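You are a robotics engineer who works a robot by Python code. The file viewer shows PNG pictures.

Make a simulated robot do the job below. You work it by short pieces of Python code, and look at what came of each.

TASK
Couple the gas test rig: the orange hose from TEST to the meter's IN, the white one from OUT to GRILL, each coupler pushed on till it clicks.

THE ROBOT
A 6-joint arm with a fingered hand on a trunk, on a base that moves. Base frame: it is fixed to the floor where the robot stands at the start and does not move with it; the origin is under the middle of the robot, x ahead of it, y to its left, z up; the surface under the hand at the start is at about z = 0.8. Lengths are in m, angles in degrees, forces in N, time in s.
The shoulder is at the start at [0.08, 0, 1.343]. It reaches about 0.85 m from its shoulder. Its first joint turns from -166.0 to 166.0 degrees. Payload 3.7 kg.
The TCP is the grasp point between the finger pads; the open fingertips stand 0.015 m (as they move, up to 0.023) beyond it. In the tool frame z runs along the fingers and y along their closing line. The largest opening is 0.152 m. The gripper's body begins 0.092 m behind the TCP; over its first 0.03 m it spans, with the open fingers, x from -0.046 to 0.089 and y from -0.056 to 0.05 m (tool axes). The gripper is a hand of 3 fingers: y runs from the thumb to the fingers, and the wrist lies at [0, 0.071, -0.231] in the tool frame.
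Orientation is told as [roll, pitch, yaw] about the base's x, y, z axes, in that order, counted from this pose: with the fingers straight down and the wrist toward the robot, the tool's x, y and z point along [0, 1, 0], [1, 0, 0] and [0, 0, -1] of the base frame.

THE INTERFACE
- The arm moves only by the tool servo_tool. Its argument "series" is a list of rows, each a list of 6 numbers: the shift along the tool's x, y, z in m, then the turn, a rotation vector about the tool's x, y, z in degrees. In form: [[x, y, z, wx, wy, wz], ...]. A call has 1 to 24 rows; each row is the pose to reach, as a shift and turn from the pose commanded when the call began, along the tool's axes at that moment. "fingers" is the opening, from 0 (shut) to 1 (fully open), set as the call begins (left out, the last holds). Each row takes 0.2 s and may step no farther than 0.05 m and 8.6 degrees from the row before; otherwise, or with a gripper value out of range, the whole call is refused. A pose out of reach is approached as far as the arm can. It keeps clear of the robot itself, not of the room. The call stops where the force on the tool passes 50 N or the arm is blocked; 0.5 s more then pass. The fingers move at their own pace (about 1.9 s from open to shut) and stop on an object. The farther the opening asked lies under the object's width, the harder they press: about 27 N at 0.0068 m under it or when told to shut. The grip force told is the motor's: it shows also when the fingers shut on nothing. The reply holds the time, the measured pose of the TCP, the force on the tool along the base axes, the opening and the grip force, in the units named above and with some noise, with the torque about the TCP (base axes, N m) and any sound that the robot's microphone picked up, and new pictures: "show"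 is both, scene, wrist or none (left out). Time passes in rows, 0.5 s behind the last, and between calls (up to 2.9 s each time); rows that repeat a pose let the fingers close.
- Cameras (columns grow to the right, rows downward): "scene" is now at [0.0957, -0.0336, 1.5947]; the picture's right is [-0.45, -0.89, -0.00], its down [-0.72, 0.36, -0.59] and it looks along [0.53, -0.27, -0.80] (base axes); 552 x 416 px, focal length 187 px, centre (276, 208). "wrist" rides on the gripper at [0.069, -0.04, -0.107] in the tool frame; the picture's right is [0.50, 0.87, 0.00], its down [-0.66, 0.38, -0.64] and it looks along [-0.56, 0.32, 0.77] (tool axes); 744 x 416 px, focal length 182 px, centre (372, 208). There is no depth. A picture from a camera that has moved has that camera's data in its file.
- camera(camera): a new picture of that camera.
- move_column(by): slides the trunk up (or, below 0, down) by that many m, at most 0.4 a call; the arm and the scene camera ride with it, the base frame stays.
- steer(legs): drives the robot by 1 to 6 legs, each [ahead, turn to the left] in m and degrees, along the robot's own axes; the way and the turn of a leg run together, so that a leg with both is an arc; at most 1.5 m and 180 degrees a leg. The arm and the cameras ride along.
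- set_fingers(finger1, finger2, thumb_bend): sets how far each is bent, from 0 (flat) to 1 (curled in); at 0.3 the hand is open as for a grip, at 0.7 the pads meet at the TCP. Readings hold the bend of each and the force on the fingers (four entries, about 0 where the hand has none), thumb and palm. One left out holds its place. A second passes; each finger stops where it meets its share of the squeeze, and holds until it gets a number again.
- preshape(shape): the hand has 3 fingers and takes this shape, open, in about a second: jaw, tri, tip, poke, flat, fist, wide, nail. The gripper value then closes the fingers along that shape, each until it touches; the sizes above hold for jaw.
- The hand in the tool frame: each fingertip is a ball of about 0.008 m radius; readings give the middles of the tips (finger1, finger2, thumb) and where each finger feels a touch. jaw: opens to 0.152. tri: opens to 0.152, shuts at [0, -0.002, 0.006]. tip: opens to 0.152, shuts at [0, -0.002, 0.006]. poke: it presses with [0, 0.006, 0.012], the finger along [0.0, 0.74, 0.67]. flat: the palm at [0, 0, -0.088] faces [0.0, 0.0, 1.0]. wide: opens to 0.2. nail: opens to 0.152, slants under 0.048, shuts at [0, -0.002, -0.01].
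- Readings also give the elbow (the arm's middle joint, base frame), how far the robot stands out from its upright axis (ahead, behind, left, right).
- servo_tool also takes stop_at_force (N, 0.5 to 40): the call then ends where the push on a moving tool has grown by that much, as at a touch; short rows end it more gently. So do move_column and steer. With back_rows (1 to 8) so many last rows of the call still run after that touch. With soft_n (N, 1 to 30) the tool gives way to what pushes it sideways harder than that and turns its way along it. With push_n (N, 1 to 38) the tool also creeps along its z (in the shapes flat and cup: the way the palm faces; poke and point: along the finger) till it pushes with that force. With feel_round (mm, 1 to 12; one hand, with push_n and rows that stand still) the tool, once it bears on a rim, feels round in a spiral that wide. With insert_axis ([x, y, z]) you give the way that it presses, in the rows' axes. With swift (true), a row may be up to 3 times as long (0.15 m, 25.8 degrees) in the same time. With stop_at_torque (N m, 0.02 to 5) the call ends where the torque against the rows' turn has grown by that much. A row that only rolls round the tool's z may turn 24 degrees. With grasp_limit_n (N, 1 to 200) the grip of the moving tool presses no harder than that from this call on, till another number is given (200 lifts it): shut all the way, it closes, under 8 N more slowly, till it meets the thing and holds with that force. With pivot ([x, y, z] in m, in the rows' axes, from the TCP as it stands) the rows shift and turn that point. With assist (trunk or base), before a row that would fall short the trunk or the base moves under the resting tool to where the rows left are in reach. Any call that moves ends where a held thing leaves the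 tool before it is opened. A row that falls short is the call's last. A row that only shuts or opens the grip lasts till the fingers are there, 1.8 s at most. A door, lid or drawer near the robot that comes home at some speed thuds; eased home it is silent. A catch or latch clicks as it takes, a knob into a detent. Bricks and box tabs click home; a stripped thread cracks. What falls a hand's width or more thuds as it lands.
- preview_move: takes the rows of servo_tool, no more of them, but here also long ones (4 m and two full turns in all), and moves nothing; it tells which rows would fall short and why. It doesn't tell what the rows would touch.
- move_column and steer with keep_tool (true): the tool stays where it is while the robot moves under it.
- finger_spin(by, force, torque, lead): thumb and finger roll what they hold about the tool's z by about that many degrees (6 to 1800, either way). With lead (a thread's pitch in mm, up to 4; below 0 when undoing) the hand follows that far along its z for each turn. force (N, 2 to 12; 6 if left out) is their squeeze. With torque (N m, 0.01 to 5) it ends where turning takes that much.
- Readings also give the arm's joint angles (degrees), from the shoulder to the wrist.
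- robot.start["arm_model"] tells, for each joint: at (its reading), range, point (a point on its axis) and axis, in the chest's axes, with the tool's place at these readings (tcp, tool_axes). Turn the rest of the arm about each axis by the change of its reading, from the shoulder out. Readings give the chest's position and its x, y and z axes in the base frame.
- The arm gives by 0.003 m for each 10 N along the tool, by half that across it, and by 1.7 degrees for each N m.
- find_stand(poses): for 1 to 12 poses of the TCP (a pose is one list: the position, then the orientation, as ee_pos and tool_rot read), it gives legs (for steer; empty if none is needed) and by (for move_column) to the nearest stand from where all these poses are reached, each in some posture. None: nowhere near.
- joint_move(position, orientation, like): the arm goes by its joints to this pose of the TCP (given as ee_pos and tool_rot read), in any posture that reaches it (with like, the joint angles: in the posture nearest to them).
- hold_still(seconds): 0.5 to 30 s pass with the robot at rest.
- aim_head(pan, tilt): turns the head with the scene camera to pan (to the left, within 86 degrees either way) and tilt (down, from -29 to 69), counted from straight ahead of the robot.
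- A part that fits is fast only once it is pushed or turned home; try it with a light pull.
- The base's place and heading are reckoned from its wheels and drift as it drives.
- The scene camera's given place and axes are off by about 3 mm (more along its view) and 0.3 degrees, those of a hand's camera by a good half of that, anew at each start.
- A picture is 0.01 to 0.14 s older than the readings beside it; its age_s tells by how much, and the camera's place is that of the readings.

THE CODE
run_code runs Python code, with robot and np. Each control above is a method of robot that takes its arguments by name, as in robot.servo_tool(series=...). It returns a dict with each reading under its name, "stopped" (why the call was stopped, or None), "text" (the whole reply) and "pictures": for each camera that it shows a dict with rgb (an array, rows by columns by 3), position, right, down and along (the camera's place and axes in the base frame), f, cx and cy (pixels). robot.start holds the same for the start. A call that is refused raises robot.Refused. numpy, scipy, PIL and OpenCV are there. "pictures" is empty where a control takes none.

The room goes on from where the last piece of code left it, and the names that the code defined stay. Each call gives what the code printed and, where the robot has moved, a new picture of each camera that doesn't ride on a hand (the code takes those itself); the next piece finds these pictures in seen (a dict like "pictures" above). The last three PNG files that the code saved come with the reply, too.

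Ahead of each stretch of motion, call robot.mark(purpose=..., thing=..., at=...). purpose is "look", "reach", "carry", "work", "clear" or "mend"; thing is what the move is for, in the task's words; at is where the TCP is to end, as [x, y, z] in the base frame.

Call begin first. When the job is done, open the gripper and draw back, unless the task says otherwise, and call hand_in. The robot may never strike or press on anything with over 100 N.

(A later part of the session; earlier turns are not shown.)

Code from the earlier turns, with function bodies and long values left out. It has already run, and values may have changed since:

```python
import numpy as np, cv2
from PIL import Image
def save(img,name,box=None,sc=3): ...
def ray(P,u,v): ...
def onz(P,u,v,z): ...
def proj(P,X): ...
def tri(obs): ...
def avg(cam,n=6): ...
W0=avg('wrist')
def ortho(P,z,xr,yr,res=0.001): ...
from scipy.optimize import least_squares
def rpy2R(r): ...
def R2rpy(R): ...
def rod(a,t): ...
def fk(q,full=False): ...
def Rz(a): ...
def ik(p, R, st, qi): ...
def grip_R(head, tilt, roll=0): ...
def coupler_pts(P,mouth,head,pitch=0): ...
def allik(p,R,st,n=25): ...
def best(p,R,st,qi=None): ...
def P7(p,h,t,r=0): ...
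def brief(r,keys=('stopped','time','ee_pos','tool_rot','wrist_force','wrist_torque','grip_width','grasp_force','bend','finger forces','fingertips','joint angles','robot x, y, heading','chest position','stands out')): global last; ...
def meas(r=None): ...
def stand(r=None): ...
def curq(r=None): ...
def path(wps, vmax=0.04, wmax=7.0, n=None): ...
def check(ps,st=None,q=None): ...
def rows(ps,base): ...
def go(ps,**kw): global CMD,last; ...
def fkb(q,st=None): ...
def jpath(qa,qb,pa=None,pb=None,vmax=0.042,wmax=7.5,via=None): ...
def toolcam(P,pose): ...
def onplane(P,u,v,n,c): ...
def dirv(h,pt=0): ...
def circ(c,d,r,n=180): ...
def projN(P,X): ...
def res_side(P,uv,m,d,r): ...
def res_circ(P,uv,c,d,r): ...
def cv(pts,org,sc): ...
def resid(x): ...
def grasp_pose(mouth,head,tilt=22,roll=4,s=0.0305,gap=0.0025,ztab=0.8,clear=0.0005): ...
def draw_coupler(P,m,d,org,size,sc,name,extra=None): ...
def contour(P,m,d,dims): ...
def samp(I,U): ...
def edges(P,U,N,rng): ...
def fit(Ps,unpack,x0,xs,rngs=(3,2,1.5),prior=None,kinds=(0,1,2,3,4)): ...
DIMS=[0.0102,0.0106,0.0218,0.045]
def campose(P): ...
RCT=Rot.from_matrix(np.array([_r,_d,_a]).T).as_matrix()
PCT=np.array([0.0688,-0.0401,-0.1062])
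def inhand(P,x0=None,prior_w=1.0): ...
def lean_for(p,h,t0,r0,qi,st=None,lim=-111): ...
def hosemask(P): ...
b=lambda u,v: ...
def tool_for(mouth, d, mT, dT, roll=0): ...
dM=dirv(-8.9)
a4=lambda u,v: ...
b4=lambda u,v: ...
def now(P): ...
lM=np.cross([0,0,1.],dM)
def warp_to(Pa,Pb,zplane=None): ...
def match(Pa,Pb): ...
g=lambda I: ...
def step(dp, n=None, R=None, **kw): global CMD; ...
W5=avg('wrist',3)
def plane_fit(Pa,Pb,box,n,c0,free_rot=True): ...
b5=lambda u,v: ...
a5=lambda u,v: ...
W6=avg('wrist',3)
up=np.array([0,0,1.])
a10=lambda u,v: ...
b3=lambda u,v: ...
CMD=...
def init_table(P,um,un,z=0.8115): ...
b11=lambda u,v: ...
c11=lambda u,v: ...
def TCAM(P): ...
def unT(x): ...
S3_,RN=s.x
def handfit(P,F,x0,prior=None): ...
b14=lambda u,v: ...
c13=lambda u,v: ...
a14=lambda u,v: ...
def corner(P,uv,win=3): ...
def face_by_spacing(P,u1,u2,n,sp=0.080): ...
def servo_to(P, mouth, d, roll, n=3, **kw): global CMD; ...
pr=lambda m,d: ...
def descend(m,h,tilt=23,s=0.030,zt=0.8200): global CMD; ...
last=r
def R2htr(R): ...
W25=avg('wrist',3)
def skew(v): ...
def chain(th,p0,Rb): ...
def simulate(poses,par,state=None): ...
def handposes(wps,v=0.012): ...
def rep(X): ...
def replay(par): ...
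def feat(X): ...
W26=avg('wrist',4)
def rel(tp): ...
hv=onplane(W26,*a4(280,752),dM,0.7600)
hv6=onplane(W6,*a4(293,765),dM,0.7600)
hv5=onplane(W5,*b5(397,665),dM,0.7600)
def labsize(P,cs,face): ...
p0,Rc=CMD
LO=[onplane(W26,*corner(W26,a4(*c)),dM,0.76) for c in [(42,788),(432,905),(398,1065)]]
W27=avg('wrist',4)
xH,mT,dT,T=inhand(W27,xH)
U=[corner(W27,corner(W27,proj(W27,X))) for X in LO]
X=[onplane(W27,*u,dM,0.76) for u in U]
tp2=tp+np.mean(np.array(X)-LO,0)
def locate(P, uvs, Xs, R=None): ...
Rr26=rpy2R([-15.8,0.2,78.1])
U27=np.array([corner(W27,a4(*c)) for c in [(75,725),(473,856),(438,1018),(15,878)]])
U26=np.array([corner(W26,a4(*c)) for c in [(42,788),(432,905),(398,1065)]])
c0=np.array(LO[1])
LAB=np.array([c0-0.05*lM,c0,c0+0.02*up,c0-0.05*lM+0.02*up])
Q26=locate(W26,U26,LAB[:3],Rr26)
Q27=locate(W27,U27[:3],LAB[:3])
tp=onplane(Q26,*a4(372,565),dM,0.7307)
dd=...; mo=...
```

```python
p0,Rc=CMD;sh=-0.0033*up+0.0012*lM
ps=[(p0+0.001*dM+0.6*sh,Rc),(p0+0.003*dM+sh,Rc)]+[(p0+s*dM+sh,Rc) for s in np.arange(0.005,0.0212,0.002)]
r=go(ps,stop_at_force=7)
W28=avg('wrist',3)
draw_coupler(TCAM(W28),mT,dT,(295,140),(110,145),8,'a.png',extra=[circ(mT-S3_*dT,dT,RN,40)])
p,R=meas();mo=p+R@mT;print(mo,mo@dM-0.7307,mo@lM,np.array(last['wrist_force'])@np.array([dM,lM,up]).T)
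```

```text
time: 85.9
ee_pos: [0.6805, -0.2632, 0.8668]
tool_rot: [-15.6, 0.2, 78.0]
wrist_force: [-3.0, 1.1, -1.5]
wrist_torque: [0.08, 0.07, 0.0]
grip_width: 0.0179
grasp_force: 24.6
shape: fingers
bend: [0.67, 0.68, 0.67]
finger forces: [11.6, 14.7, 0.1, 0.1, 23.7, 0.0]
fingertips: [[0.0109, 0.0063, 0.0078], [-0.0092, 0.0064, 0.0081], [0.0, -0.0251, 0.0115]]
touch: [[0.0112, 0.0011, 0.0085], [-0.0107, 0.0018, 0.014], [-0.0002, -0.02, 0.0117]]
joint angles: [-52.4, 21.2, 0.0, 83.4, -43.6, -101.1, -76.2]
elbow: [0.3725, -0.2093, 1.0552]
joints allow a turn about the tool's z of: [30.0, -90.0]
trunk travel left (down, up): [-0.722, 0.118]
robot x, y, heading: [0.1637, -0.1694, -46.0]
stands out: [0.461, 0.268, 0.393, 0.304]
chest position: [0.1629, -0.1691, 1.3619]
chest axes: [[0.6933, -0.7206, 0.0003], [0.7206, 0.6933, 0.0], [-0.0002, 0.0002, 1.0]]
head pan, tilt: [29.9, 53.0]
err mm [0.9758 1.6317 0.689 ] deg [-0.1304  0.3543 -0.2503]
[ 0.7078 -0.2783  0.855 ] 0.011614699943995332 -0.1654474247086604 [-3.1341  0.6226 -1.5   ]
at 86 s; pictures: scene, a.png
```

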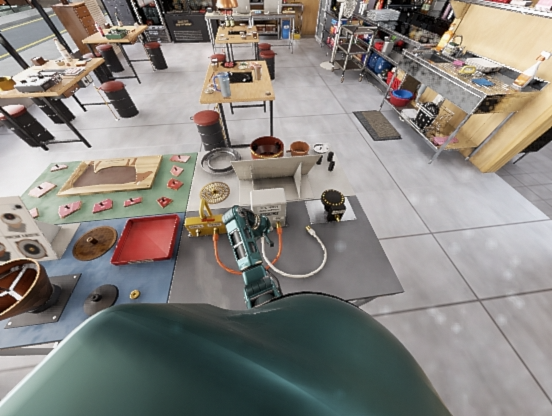

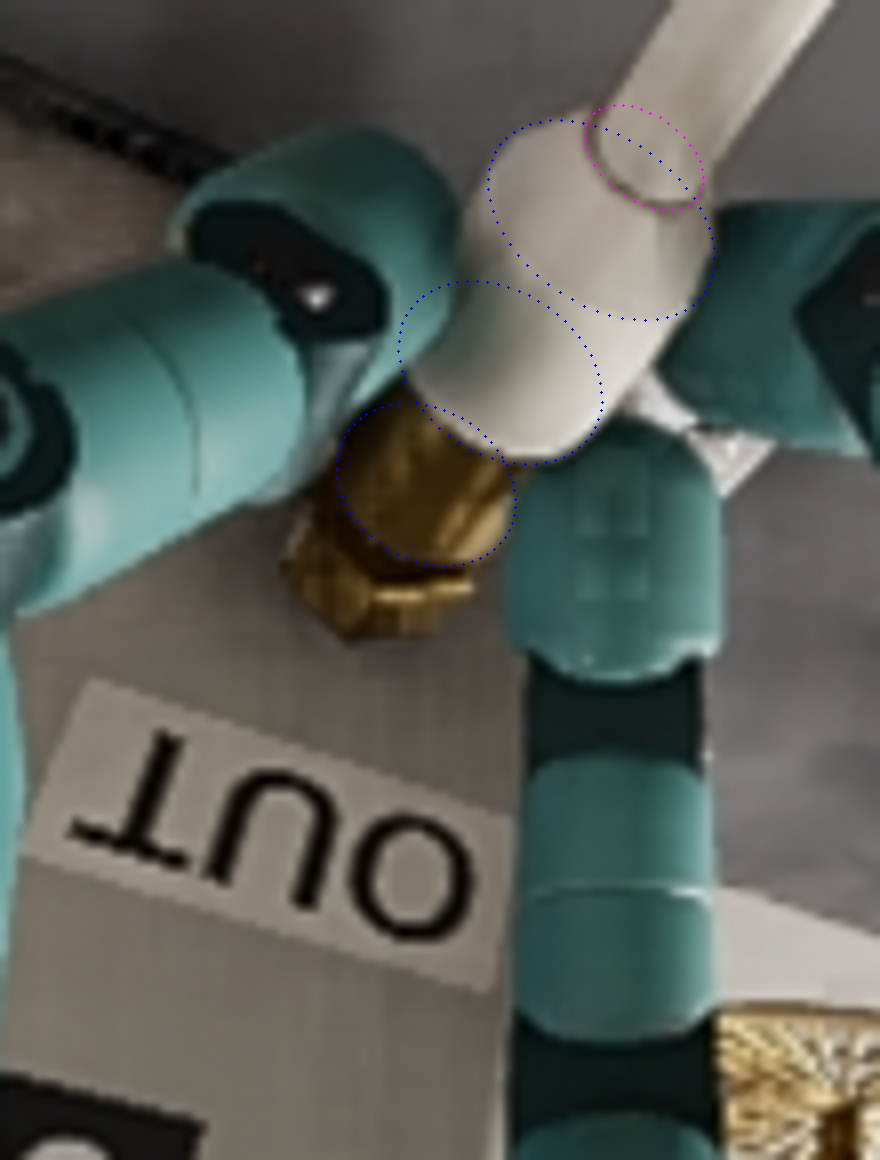

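```python
p0,Rc=CMD;sh=-0.0004*up
r=go([(p0+s*dM+sh,Rc) for s in np.arange(0.002,0.0161,0.002)],stop_at_force=22)
p,R=meas();mo=p+R@mT;print(mo,mo@dM-0.7307)
W29=avg('wrist',3);draw_coupler(TCAM(W29),mT,dT,(295,140),(110,145),8,'a.png')
if 'snap' in r['text'] and not r['stopped']:
    p0,Rc=CMD;over=(p0-p)@dM
    r=go([(p0-s*dM,Rc) for s in np.array([0.36,0.72,1])*(over+0.0075)])
    print('moved',(meas()[0]-p)@dM)
    W30=avg('wrist',3);draw_coupler(TCAM(W30),mT,dT,(295,140),(110,145),8,'b.png')
```

```text
time: 88.0
ee_pos: [0.6883, -0.266, 0.8661]
tool_rot: [-15.0, 0.1, 78.3]
wrist_force: [-13.9, 4.5, 1.3]
wrist_torque: [-0.03, 0.2, 0.03]
grip_width: 0.0187
grasp_force: 28.0
shape: fingers
bend: [0.67, 0.68, 0.67]
finger forces: [9.0, 20.0, 0.0, 0.1, 26.6, 0.0]
fingertips: [[0.0119, 0.0072, 0.0067], [-0.0096, 0.0054, 0.0064], [0.0, -0.0251, 0.0115]]
touch: [[0.0115, 0.0006, 0.0063], [-0.0113, 0.0013, 0.0153], [-0.0001, -0.0193, 0.012]]
joint angles: [-51.9, 23.4, 0.0, 79.6, -43.1, -99.8, -76.1]
elbow: [0.3864, -0.21, 1.0637]
joints allow a turn about the tool's z of: [30.0, -90.0]
trunk travel left (down, up): [-0.722, 0.118]
robot x, y, heading: [0.1637, -0.1693, -46.0]
stands out: [0.469, 0.268, 0.398, 0.304]
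chest position: [0.1606, -0.1682, 1.3618]
chest axes: [[0.6934, -0.7206, 0.0021], [0.7206, 0.6934, 0.0013], [-0.0024, 0.0006, 1.0]]
head pan, tilt: [29.9, 53.0]
heard: snap
err mm [-7.0316  1.3071  0.389 ] deg [0.0885 0.9211 0.0494]
[ 0.7155 -0.2809  0.8539] 0.019684740350016994
time: 89.1
ee_pos: [0.6879, -0.2651, 0.8663]
tool_rot: [-16.2, -0.1, 78.5]
wrist_force: [5.9, -0.9, -2.6]
wrist_torque: [0.08, -0.02, 0.08]
grip_width: 0.0179
grasp_force: 23.9
shape: fingers
bend: [0.67, 0.67, 0.67]
finger forces: [12.9, 11.3, 0.2, 0.0, 23.0, 0.0]
fingertips: [[0.0106, 0.0064, 0.0067], [-0.011, 0.0063, 0.007], [0.0, -0.0251, 0.0115]]
touch: [[0.0108, 0.0008, 0.0078], [-0.0113, 0.0013, 0.0133], [0.0001, -0.0191, 0.0115]]
joint angles: [-52.1, 21.7, 0.0, 82.6, -43.4, -99.8, -75.9]
elbow: [0.375, -0.2109, 1.0577]
joints allow a turn about the tool's z of: [30.0, -90.0]
trunk travel left (down, up): [-0.722, 0.118]
robot x, y, heading: [0.1639, -0.1695, -46.0]
stands out: [0.467, 0.268, 0.394, 0.304]
chest position: [0.1656, -0.1705, 1.3614]
chest axes: [[0.6933, -0.7207, -0.0008], [0.7207, 0.6933, -0.0009], [0.0012, 0.0, 1.0]]
head pan, tilt: [29.9, 53.0]
err mm [ 7.0412 -0.0593  0.589 ] deg [ 0.041  -0.2944  0.25  ]
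moved -0.0005344232939773449
at 89 s; pictures: scene, a.png, b.png
```

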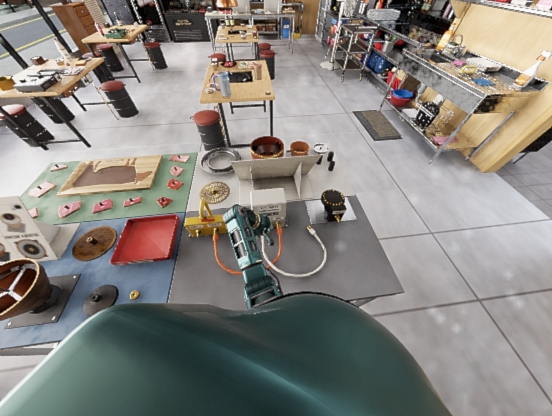

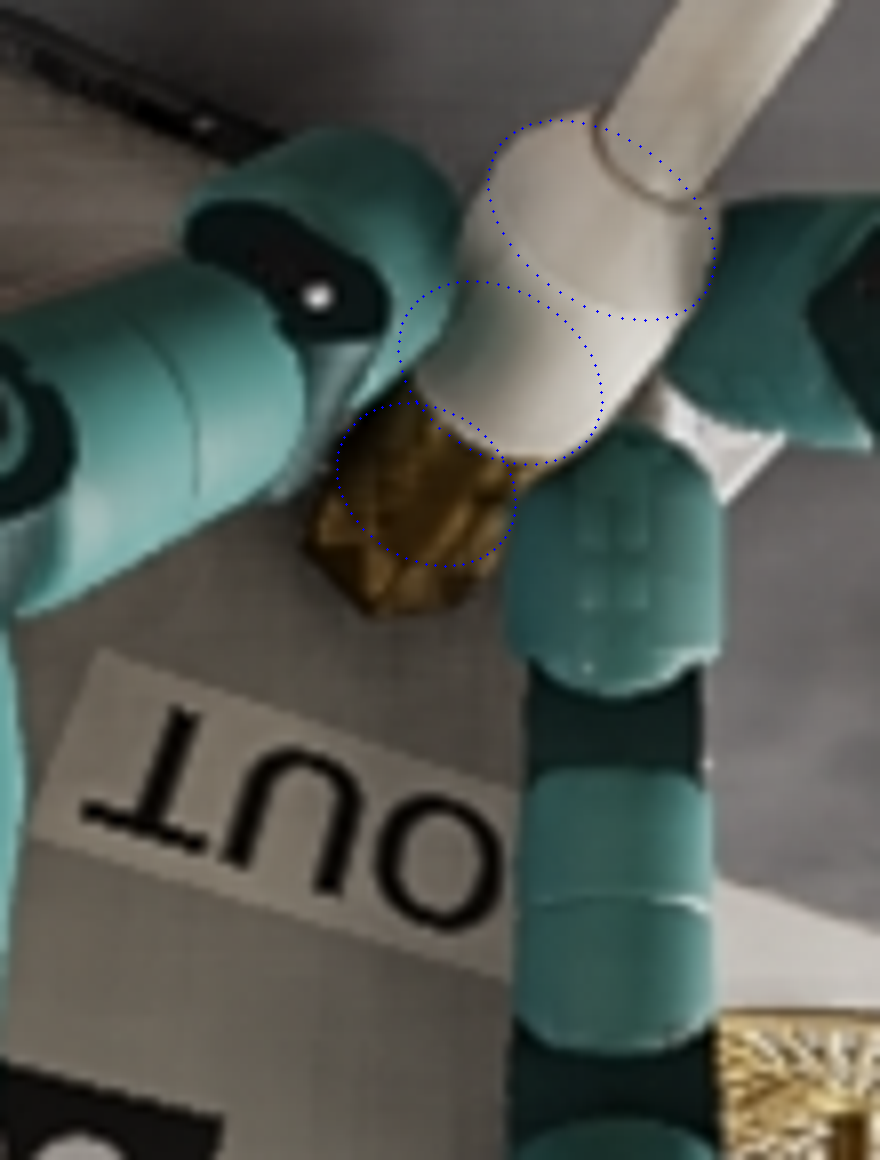

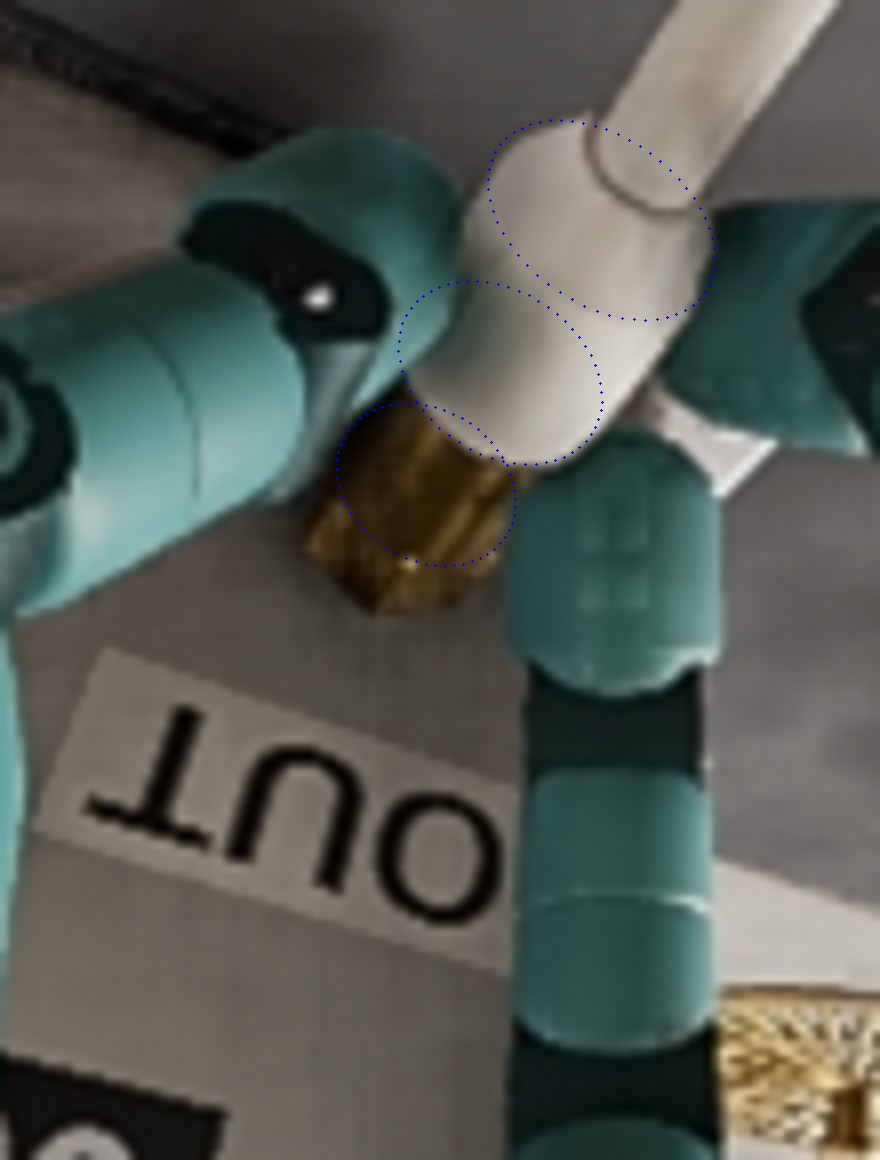

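```python
robot.mark(purpose='clear',thing='white hose coupler on the meter OUT',at=[0.655,-0.27,0.91])
r=robot.set_fingers(finger1=0.65,finger2=0.65,thumb_bend=0.535);last=r;print(r['bend'],r['fingertips'],r['finger forces'],r['wrist_force'])
S11=avg('scene',6);Image.fromarray(ortho(S11,0.811,(0.4,0.8),(-0.75,-0.2),0.0005)).save('o1.png')
p0,Rc=CMD;a0=R2htr(Rc)
hov=np.array([0.642,-0.490,0.864])
wps=[(p0,a0),(p0+0.012*up-0.005*dM+0.002*lM,a0),(p0+0.04*up-0.024*dM+0.001*lM,(-9,18,0)),((0.645,-0.37,0.915),(6,21,0)),((0.641,-0.465,0.89),(19,23,0)),(hov,(22,23,0))]
ps=path(wps,vmax=0.032)
c=check(ps);print(len(ps),c[:,4].min(),c[:,6].max(),c[-1])
```

```text
[0.65, 0.65, 0.52] [[0.0158, 0.0087, 0.0066], [-0.0149, 0.009, 0.0062], [-0.0002, -0.0417, 0.0064]] [0.0, 0.0, 0.0, 0.0, 0.0, 0.1] [0.7, 0.0, 0.1]
12 -105.0 0.0 [ -10.   16.   89.   -5.  -60. -139.    0.]
at 90 s; pictures: scene, o1.png
```

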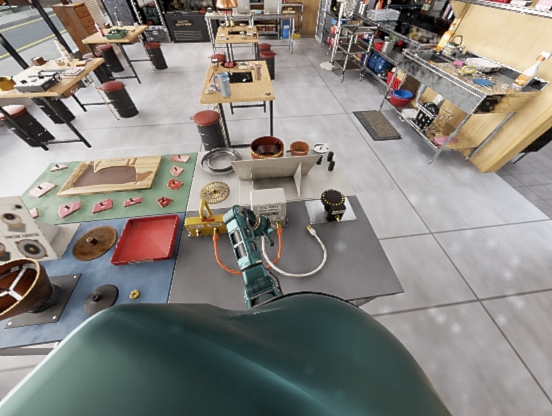

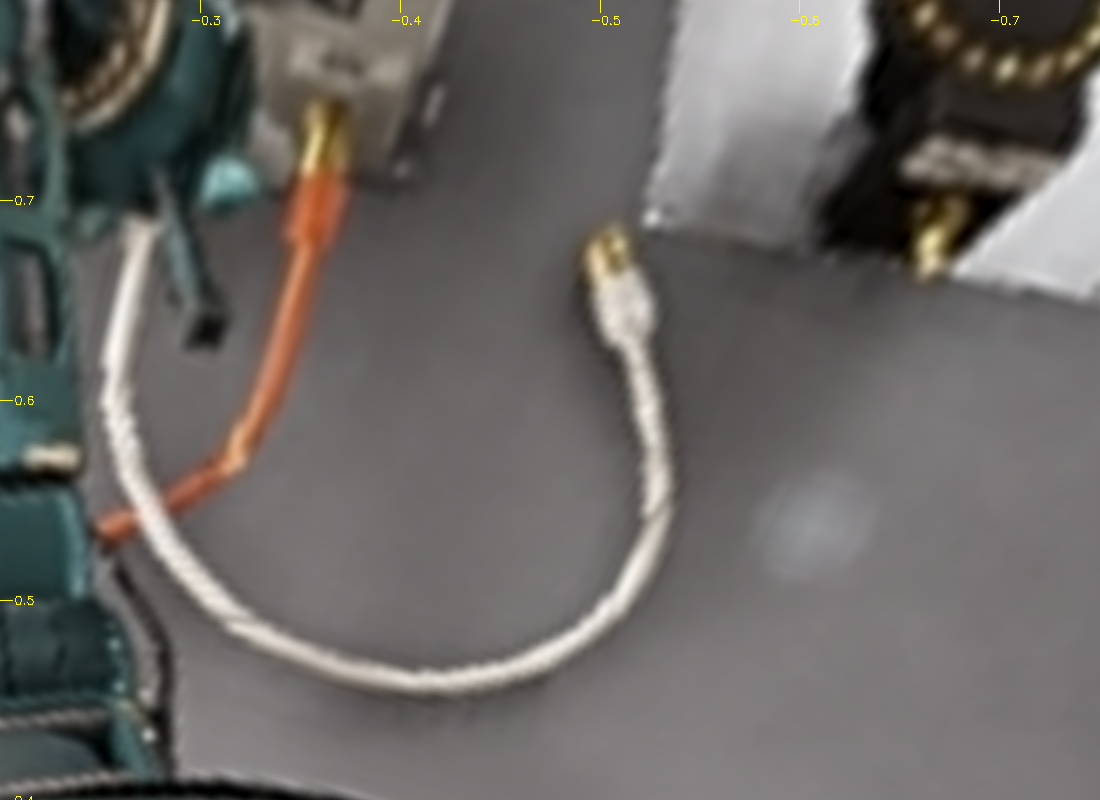

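```python
hov=np.array([0.642,-0.499,0.864])
wps=[(p0,a0),(p0+0.012*up-0.005*dM+0.002*lM,a0),(p0+0.04*up-0.024*dM+0.001*lM,(-9,18,0)),((0.645,-0.37,0.915),(4,21,0)),((0.641,-0.47,0.89),(15,23,0)),(hov,(17,23,0))]
ps=path(wps,vmax=0.032)
robot.mark(purpose='reach',thing='white hose, free coupler',at=[0.648,-0.50,0.82])
r=go(ps)
if not r['stopped']:
    r=robot.set_fingers(finger1=0.69,finger2=0.69);last=r;print(r['bend'],r['fingertips'],r['ee_pos'],r['tool_rot'])
    W31=avg('wrist',4);save(W31['rgb'],'w.png',None,2);print(campose(W31)[0],R2rpy(campose(W31)[1]))
```

```text
time: 93.1
ee_pos: [0.6412, -0.4982, 0.8626]
tool_rot: [-22.9, -0.2, 106.9]
wrist_force: [0.8, -0.4, -0.1]
wrist_torque: [-0.01, -0.04, -0.01]
grip_width: 0.0367
grasp_force: 0.1
shape: fingers
bend: [0.65, 0.65, 0.53]
finger forces: [0.0, 0.0, 0.0, 0.0, 0.1, 0.0]
fingertips: [[0.0158, 0.0087, 0.0066], [-0.0149, 0.009, 0.0062], [0.0002, -0.0412, 0.0069]]
joint angles: [-10.0, 16.1, 0.0, 88.2, -9.7, -60.5, -133.1]
elbow: [0.3222, -0.3053, 1.0433]
joints allow a turn about the tool's z of: [120.0, -20.0]
trunk travel left (down, up): [-0.722, 0.118]
robot x, y, heading: [0.1637, -0.1694, -46.0]
stands out: [0.635, 0.268, 0.304, 0.304]
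chest position: [0.1629, -0.1695, 1.3619]
chest axes: [[0.6934, -0.7206, -0.0003], [0.7206, 0.6934, -0.0001], [0.0003, -0.0001, 1.0]]
head pan, tilt: [29.9, 53.0]
err mm [-0.8  0.8 -1.4] deg [ 0.1622  0.154  -0.0998]
[0.69, 0.69, 0.53] [[0.0097, 0.0051, 0.0061], [-0.009, 0.0046, 0.0065], [0.0002, -0.0412, 0.0069]] [0.6412, -0.498, 0.8627] [-22.7, -0.1, 107.3]
[ 0.6391 -0.4978  0.8603] [-22.7456  -0.1078 107.2211]
at 94 s; pictures: scene, w.png
```

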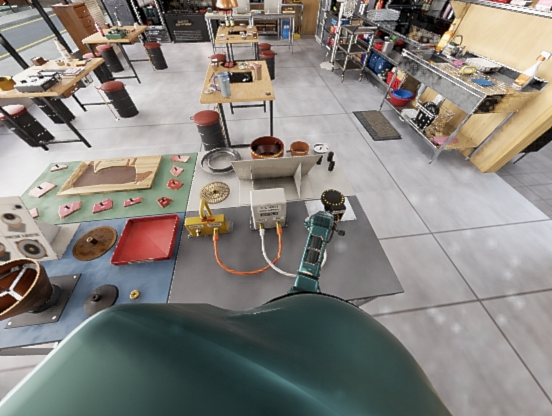

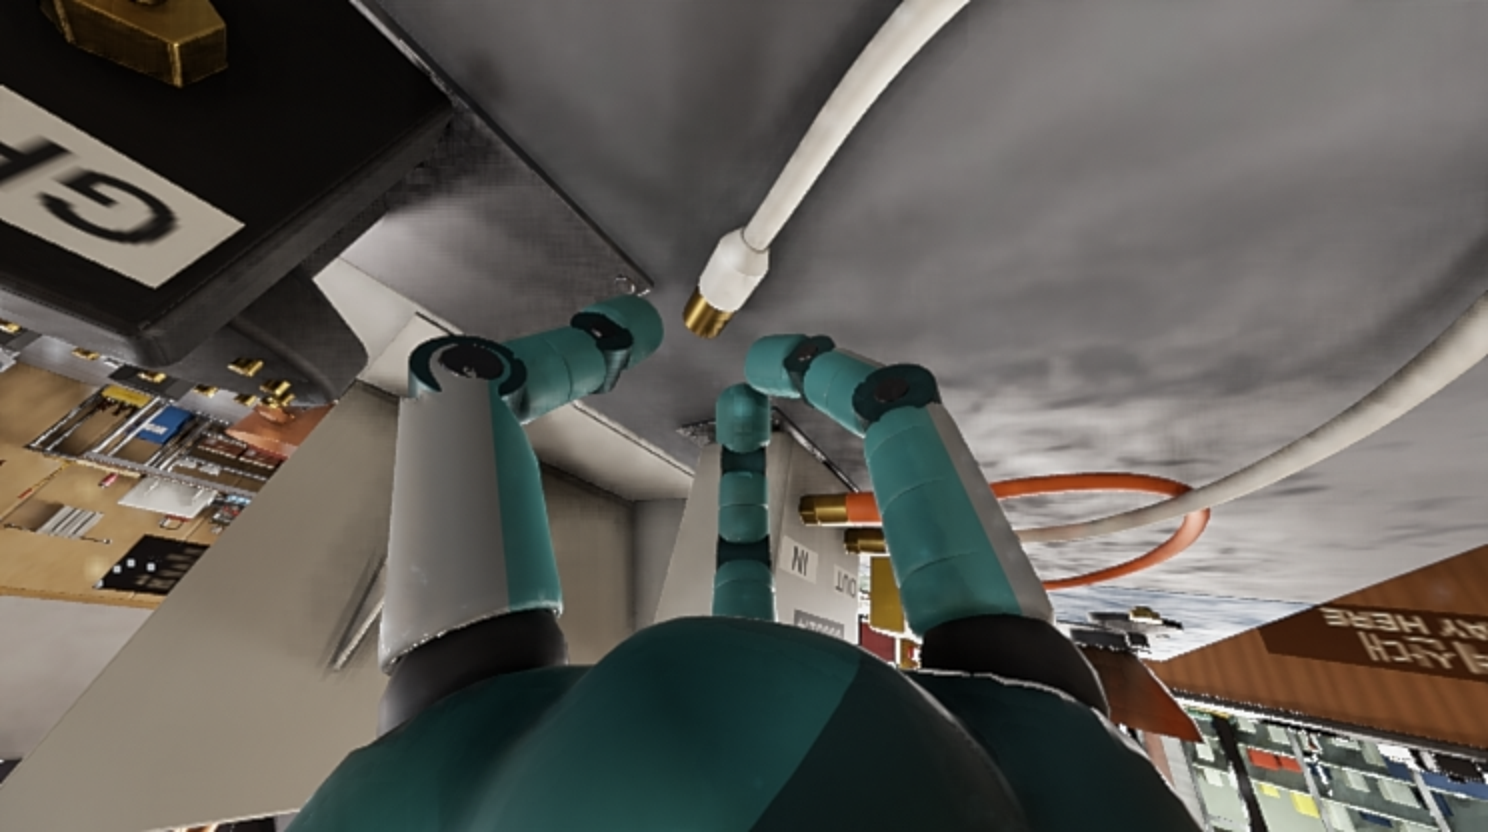

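```python
def eecam(P,r=None):
    p,R=meas(r);Q=dict(P);Q['position']=p+R@PCT;Q['right'],Q['down'],Q['along']=(R@RCT).T;return Q
Q31=eecam(W31)
x0=init_table(Q31,(352,159),(378,120),0.8115);print(x0)
xR=fit([Q31],lambda x:(np.array([x[0],x[1],0.8115]),dirv(x[2]),DIMS),x0,[.001,.001,1],rngs=(3,2,1.5))
xR4=fit([Q31],lambda x:(np.array([x[0],x[1],x[3]]),dirv(x[2]),DIMS),list(xR)+[0.8115],[.001,.001,1,.001],rngs=(1.5,1.5))
draw_coupler(Q31,np.array([xR[0],xR[1],0.8115]),dirv(xR[2]),(300,95),(105,90),10,'a.png')
pc=onz(Q31,653/2,287/2,0.804);pe_=onz(Q31,450/2,78/2,0.802);print('plate',pc,pe_)
mR=np.array([xR[0],xR[1],0.8115]);hR=xR[2]
pg,Rg=grasp_pose(mR,hR,tilt=23,roll=0,s=0.032,gap=0.002);pg[2]=0.8205
th=pg+Rg@np.array(last['fingertips'][2]);print('thumb',th,'gap to plate',(pc-th)@dM-0.0095)
```

```text
[np.float64(0.6749588836542462), np.float64(-0.5063738281167484), np.float64(16.687810206897673)]
fit [ 0.6766 -0.506  16.8797] n 60 med 0.18
fit [ 0.6791 -0.505  16.5818  0.8089] n 62 med 0.24
plate [ 0.6882 -0.5305  0.804 ] [ 0.6739 -0.6195  0.802 ]
thumb [ 0.6537 -0.5395  0.8141] gap to plate 0.023094458089744495
at 94 s; pictures: a.png
```

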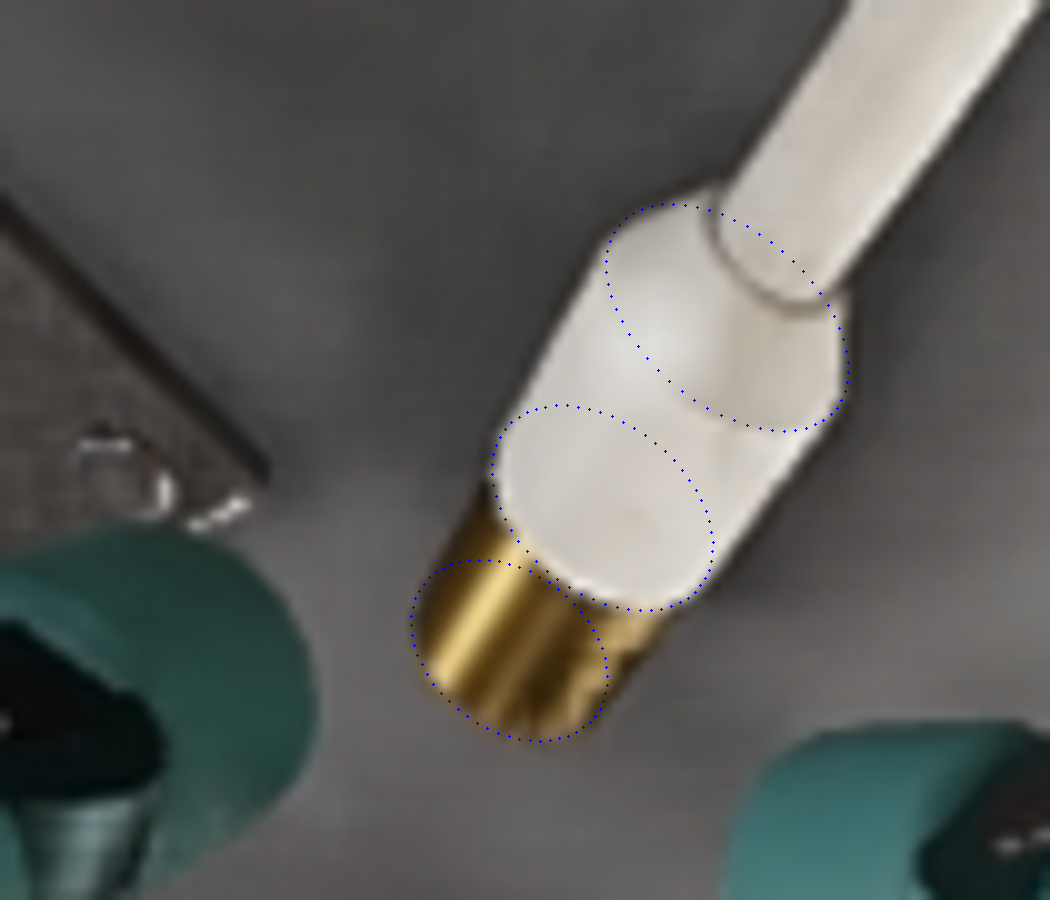

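```python
mR=np.array([0.6772,-0.5058,0.811]);hR=16.8
pg=descend(mR,hR,s=0.0318,zt=0.8205)
W32=avg('wrist',3);draw_coupler(eecam(W32),mR,dirv(hR),(295,130),(130,110),8,'a.png')
if not last['stopped'] and np.abs(meas()[0]-pg).max()<0.003:
    r=robot.set_fingers(thumb_bend=0.72);brief(r)
    W33=avg('wrist',3)
    xH,mT,dT,T=inhand(W33,[-0.027,-0.0105,0.0215,23,0]);print('grip point',mT+dT*(-mT[0]/dT[0]), 's',mT[0]/dT[0])
    draw_coupler(T,mT,dT,(310,140),(100,90),9,'b.png',extra=[circ(mT-S3_*dT,dT,RN,40)])
save(W25['rgb'],'c.png',(235,125,325,200),12)
```

```text
time: 95.4
ee_pos: [0.641, -0.5004, 0.8268]
tool_rot: [-22.9, -0.2, 107.0]
wrist_force: [0.2, -0.4, -0.6]
wrist_torque: [-0.02, 0.01, -0.04]
grip_width: 0.0314
grasp_force: 0.0
shape: fingers
bend: [0.69, 0.69, 0.53]
finger forces: [0.1, 0.0, 0.0, 0.0, 0.1, 0.1]
fingertips: [[0.0097, 0.0051, 0.0061], [-0.009, 0.0046, 0.0065], [0.0002, -0.0412, 0.0069]]
joint angles: [-9.9, 16.4, 0.0, 80.2, -10.6, -52.9, -131.6]
elbow: [0.3227, -0.3045, 1.0464]
joints allow a turn about the tool's z of: [320.0, -20.0]
trunk travel left (down, up): [-0.722, 0.118]
robot x, y, heading: [0.1637, -0.1694, -46.0]
stands out: [0.638, 0.268, 0.304, 0.304]
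chest position: [0.1625, -0.1694, 1.3619]
chest axes: [[0.6934, -0.7206, 0.0], [0.7206, 0.6934, 0.0], [0.0, 0.0, 1.0]]
head pan, tilt: [29.9, 53.0]
err mm [0.3631 0.7318 0.3   ] deg [0.1623 0.1538 0.2002]
to go [-0.0008 -0.0001 -0.0063]
time: 96.4
ee_pos: [0.6415, -0.5019, 0.821]
tool_rot: [-22.9, -0.3, 106.8]
wrist_force: [0.0, 0.3, 0.6]
wrist_torque: [0.01, 0.0, -0.01]
grip_width: 0.0314
grasp_force: 0.0
shape: fingers
bend: [0.69, 0.69, 0.53]
finger forces: [0.1, 0.0, 0.0, 0.0, 0.1, 0.1]
fingertips: [[0.0097, 0.0051, 0.0061], [-0.009, 0.0046, 0.0065], [0.0002, -0.0412, 0.0069]]
joint angles: [-9.9, 16.2, 0.0, 79.0, -10.8, -51.4, -131.3]
elbow: [0.3227, -0.3045, 1.0464]
joints allow a turn about the tool's z of: [150.0, -20.0]
trunk travel left (down, up): [-0.722, 0.118]
robot x, y, heading: [0.1637, -0.1694, -46.0]
stands out: [0.637, 0.268, 0.304, 0.304]
chest position: [0.1625, -0.1694, 1.3619]
chest axes: [[0.6934, -0.7206, 0.0], [0.7206, 0.6934, 0.0], [0.0, 0.0, 1.0]]
head pan, tilt: [29.9, 53.0]
err mm [ 1.7063 -0.6364  0.8   ] deg [0.2583 0.1824 0.0003]
grasp err [ 0.0013 -0.0014  0.0005]
time: 97.7
ee_pos: [0.6408, -0.5018, 0.8213]
tool_rot: [-22.9, -0.2, 106.8]
wrist_force: [0.3, -0.1, 3.2]
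mean force: [0.18, -0.45, 1.27]
wrist_torque: [0.0, -0.02, -0.01]
grip_width: 0.0185
grasp_force: 14.9
shape: fingers
bend: [0.68, 0.68, 0.66]
finger forces: [7.7, 7.1, 0.0, 0.0, 14.9, 0.0]
fingertips: [[0.0101, 0.0062, 0.0058], [-0.0095, 0.0069, 0.0067], [-0.001, -0.0261, 0.0117]]
touch: [[0.01, 0.0007, 0.0065], [-0.0105, -0.0006, 0.0143], [-0.0003, -0.0205, 0.0129]]
joint angles: [-9.8, 16.3, 0.0, 79.1, -10.8, -51.4, -131.3]
elbow: [0.3227, -0.3045, 1.0464]
trunk travel left (down, up): [-0.722, 0.118]
robot x, y, heading: [0.1637, -0.1694, -46.0]
stands out: [0.624, 0.268, 0.304, 0.304]
chest position: [0.1623, -0.1687, 1.3613]
chest axes: [[0.6933, -0.7206, 0.0003], [0.7206, 0.6933, 0.0001], [-0.0002, 0.0002, 1.0]]
head pan, tilt: [29.9, 53.0]
fit [-0.0255 -0.0103  0.0229 23.0447  2.6784] n 36 med 0.17
grip point [ 0.     -0.0115  0.0121] s 0.027714391550389232
at 98 s; pictures: scene, a.png, b.png, c.png
```

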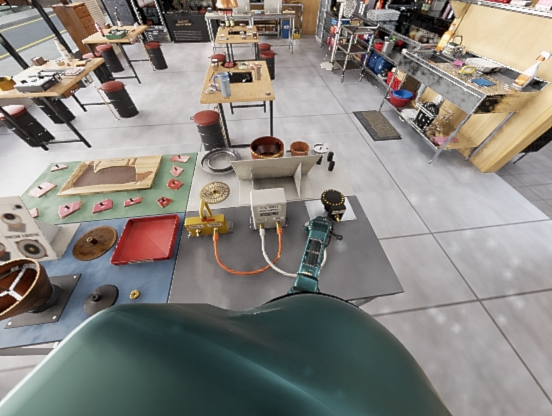

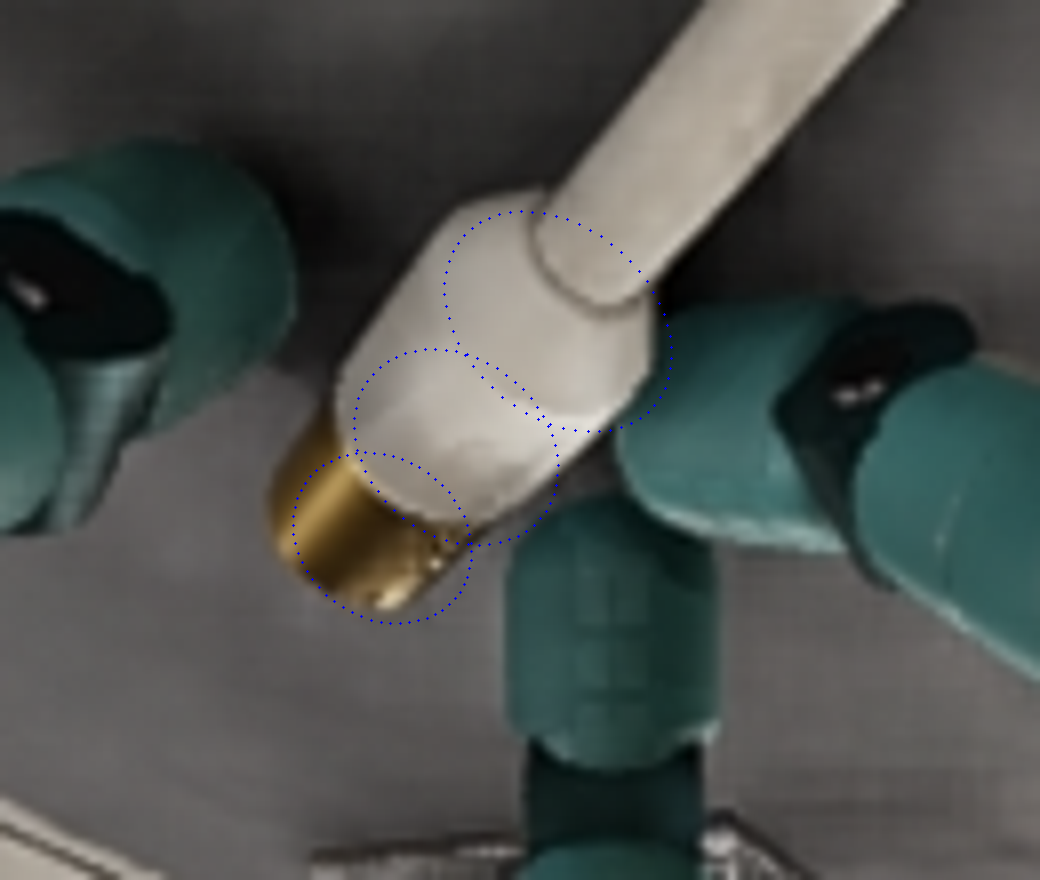

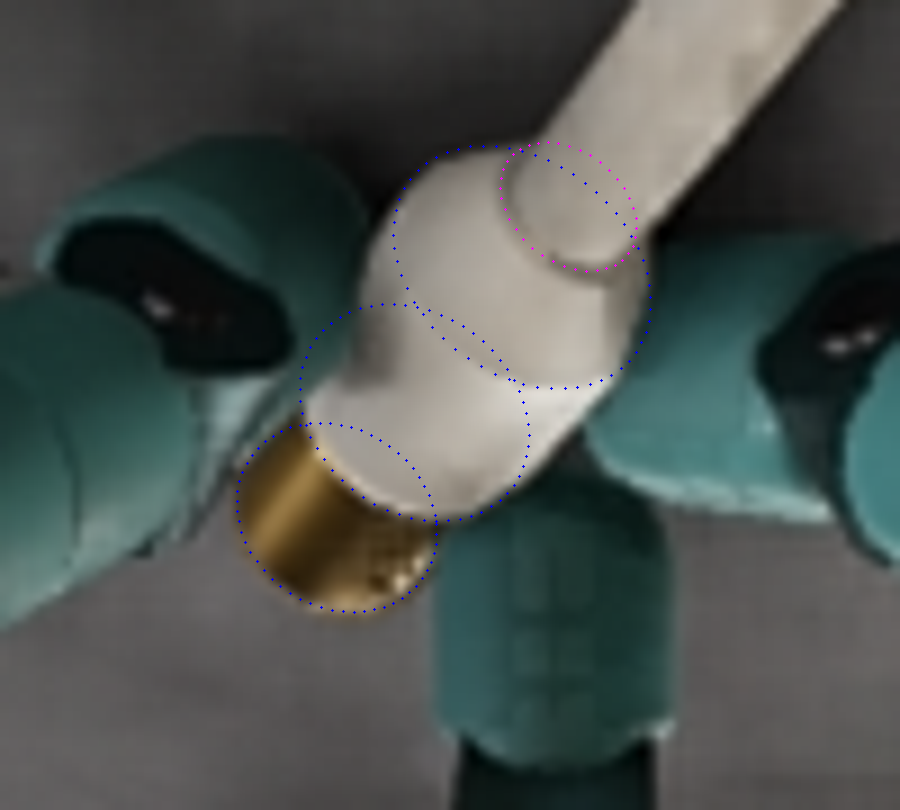

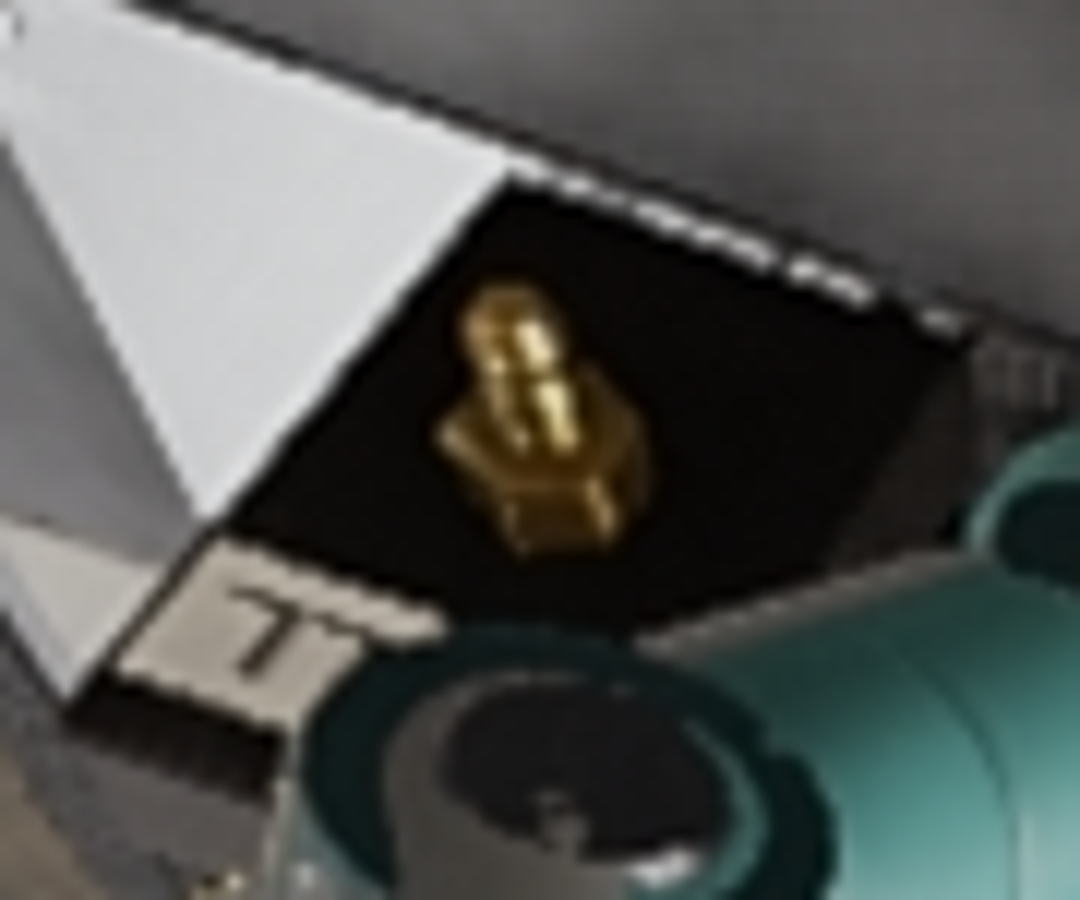

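```python
r25=dict(ee_pos=[0.5566,-0.4874,0.9411],tool_rot=[-22.8,4.0,66.0]);Q25=eecam(W25,r25)
uG=(235+503/12,125+300/12)
print(onplane(Q25,*uG,dM,0.7307),onz(Q25,*uG,0.854),onz(Q25,*uG,0.854)@dM,tri([(Q25,*uG),(W0,335+762/7,165+662/7)]))
tipG=onplane(Q25,*uG,dM,0.7307);tipG[2]=0.854
r=robot.set_fingers(thumb_bend=0.72);last=r;print(r['bend'],r['fingertips'],r['finger forces'])
mT2,dT2=unT([-0.026,-0.0095,0.0215,21,2.5])
pp,Rp=tool_for(tipG-0.022*dM,dM,mT2,dT2,0);a1=R2htr(Rp);print(pp,a1)
p0,Rc=CMD;a0=R2htr(Rc)
wps=[(p0,a0),((0.632,-0.505,0.848),(14,23,0)),((0.603,-0.545,0.868),(3,22,0)),((0.585,-0.605,0.868),(-8,21,0)),(pp,a1)]
ps=path(wps,vmax=0.027)
c=check(ps);print(len(ps),c[:,4].min(),c[:,6].max(),c[-1])
robot.mark(purpose='carry',thing='white hose coupler to GRILL',at=pp.round(4).tolist())
r=go(ps)
W34=avg('wrist',4);r34=last
xH,mT,dT,T=inhand(W34,[-0.026,-0.0095,0.0215,21,2.5]);print('grip point',mT+dT*(-mT[0]/dT[0]), 's',mT[0]/dT[0])
draw_coupler(T,mT,dT,(280,140),(125,145),8,'a.png',extra=[circ(mT-S3_*dT,dT,RN,40)])
save(W34['rgb'],'w.png',None,2)
```

```text
[ 0.6384 -0.6464  0.8486] [ 0.6321 -0.6409  0.854 ] 0.7236641761629935 (array([ 0.6303, -0.6392,  0.8553]), [array([ 0.2, -0.1]), array([0. , 0.1])])
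[0.68, 0.67, 0.66] [[0.0102, 0.0066, 0.007], [-0.0111, 0.0065, 0.007], [0.0004, -0.0244, 0.011]] [15.2, 9.8, 0.0, 0.0, 25.7, 0.1]
[ 0.5871 -0.6275  0.8647] [-11.2339  21.0182   0.0004]
9 -65.0 0.0 [   0.   24.   76.  -24.  -63. -114.    0.]
time: 100.8
ee_pos: [0.5881, -0.6267, 0.864]
tool_rot: [-20.8, -0.3, 78.7]
wrist_force: [0.0, 0.5, -0.9]
wrist_torque: [-0.01, -0.02, -0.08]
grip_width: 0.0179
grasp_force: 22.9
shape: fingers
bend: [0.68, 0.67, 0.66]
finger forces: [14.9, 9.1, 0.1, 0.0, 23.6, 0.1]
fingertips: [[0.0111, 0.0062, 0.0071], [-0.0112, 0.0065, 0.0078], [0.0002, -0.0242, 0.0105]]
touch: [[0.0106, 0.0015, 0.0067], [-0.0126, 0.0009, 0.0156], [-0.0004, -0.0206, 0.0112]]
joint angles: [0.0, 24.4, 0.0, 76.5, -24.3, -63.6, -113.7]
elbow: [0.3363, -0.3533, 1.0647]
joints allow a turn about the tool's z of: [130.0, -40.0]
trunk travel left (down, up): [-0.722, 0.118]
robot x, y, heading: [0.1637, -0.1694, -46.0]
stands out: [0.657, 0.268, 0.304, 0.304]
chest position: [0.1628, -0.169, 1.3613]
chest axes: [[0.6934, -0.7206, -0.0001], [0.7206, 0.6934, 0.0], [0.0001, -0.0001, 1.0]]
head pan, tilt: [29.9, 53.0]
err mm [ 0.9722  0.7515 -0.7443] deg [ 0.3365  0.1555 -0.0656]
fit [-0.0173 -0.0121  0.0108 23.3606  5.4844] n 29 med 0.18
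grip point [ 0.     -0.0137  0.0033] s 0.01889517851511992
at 101 s; pictures: scene, a.png, w.png
```

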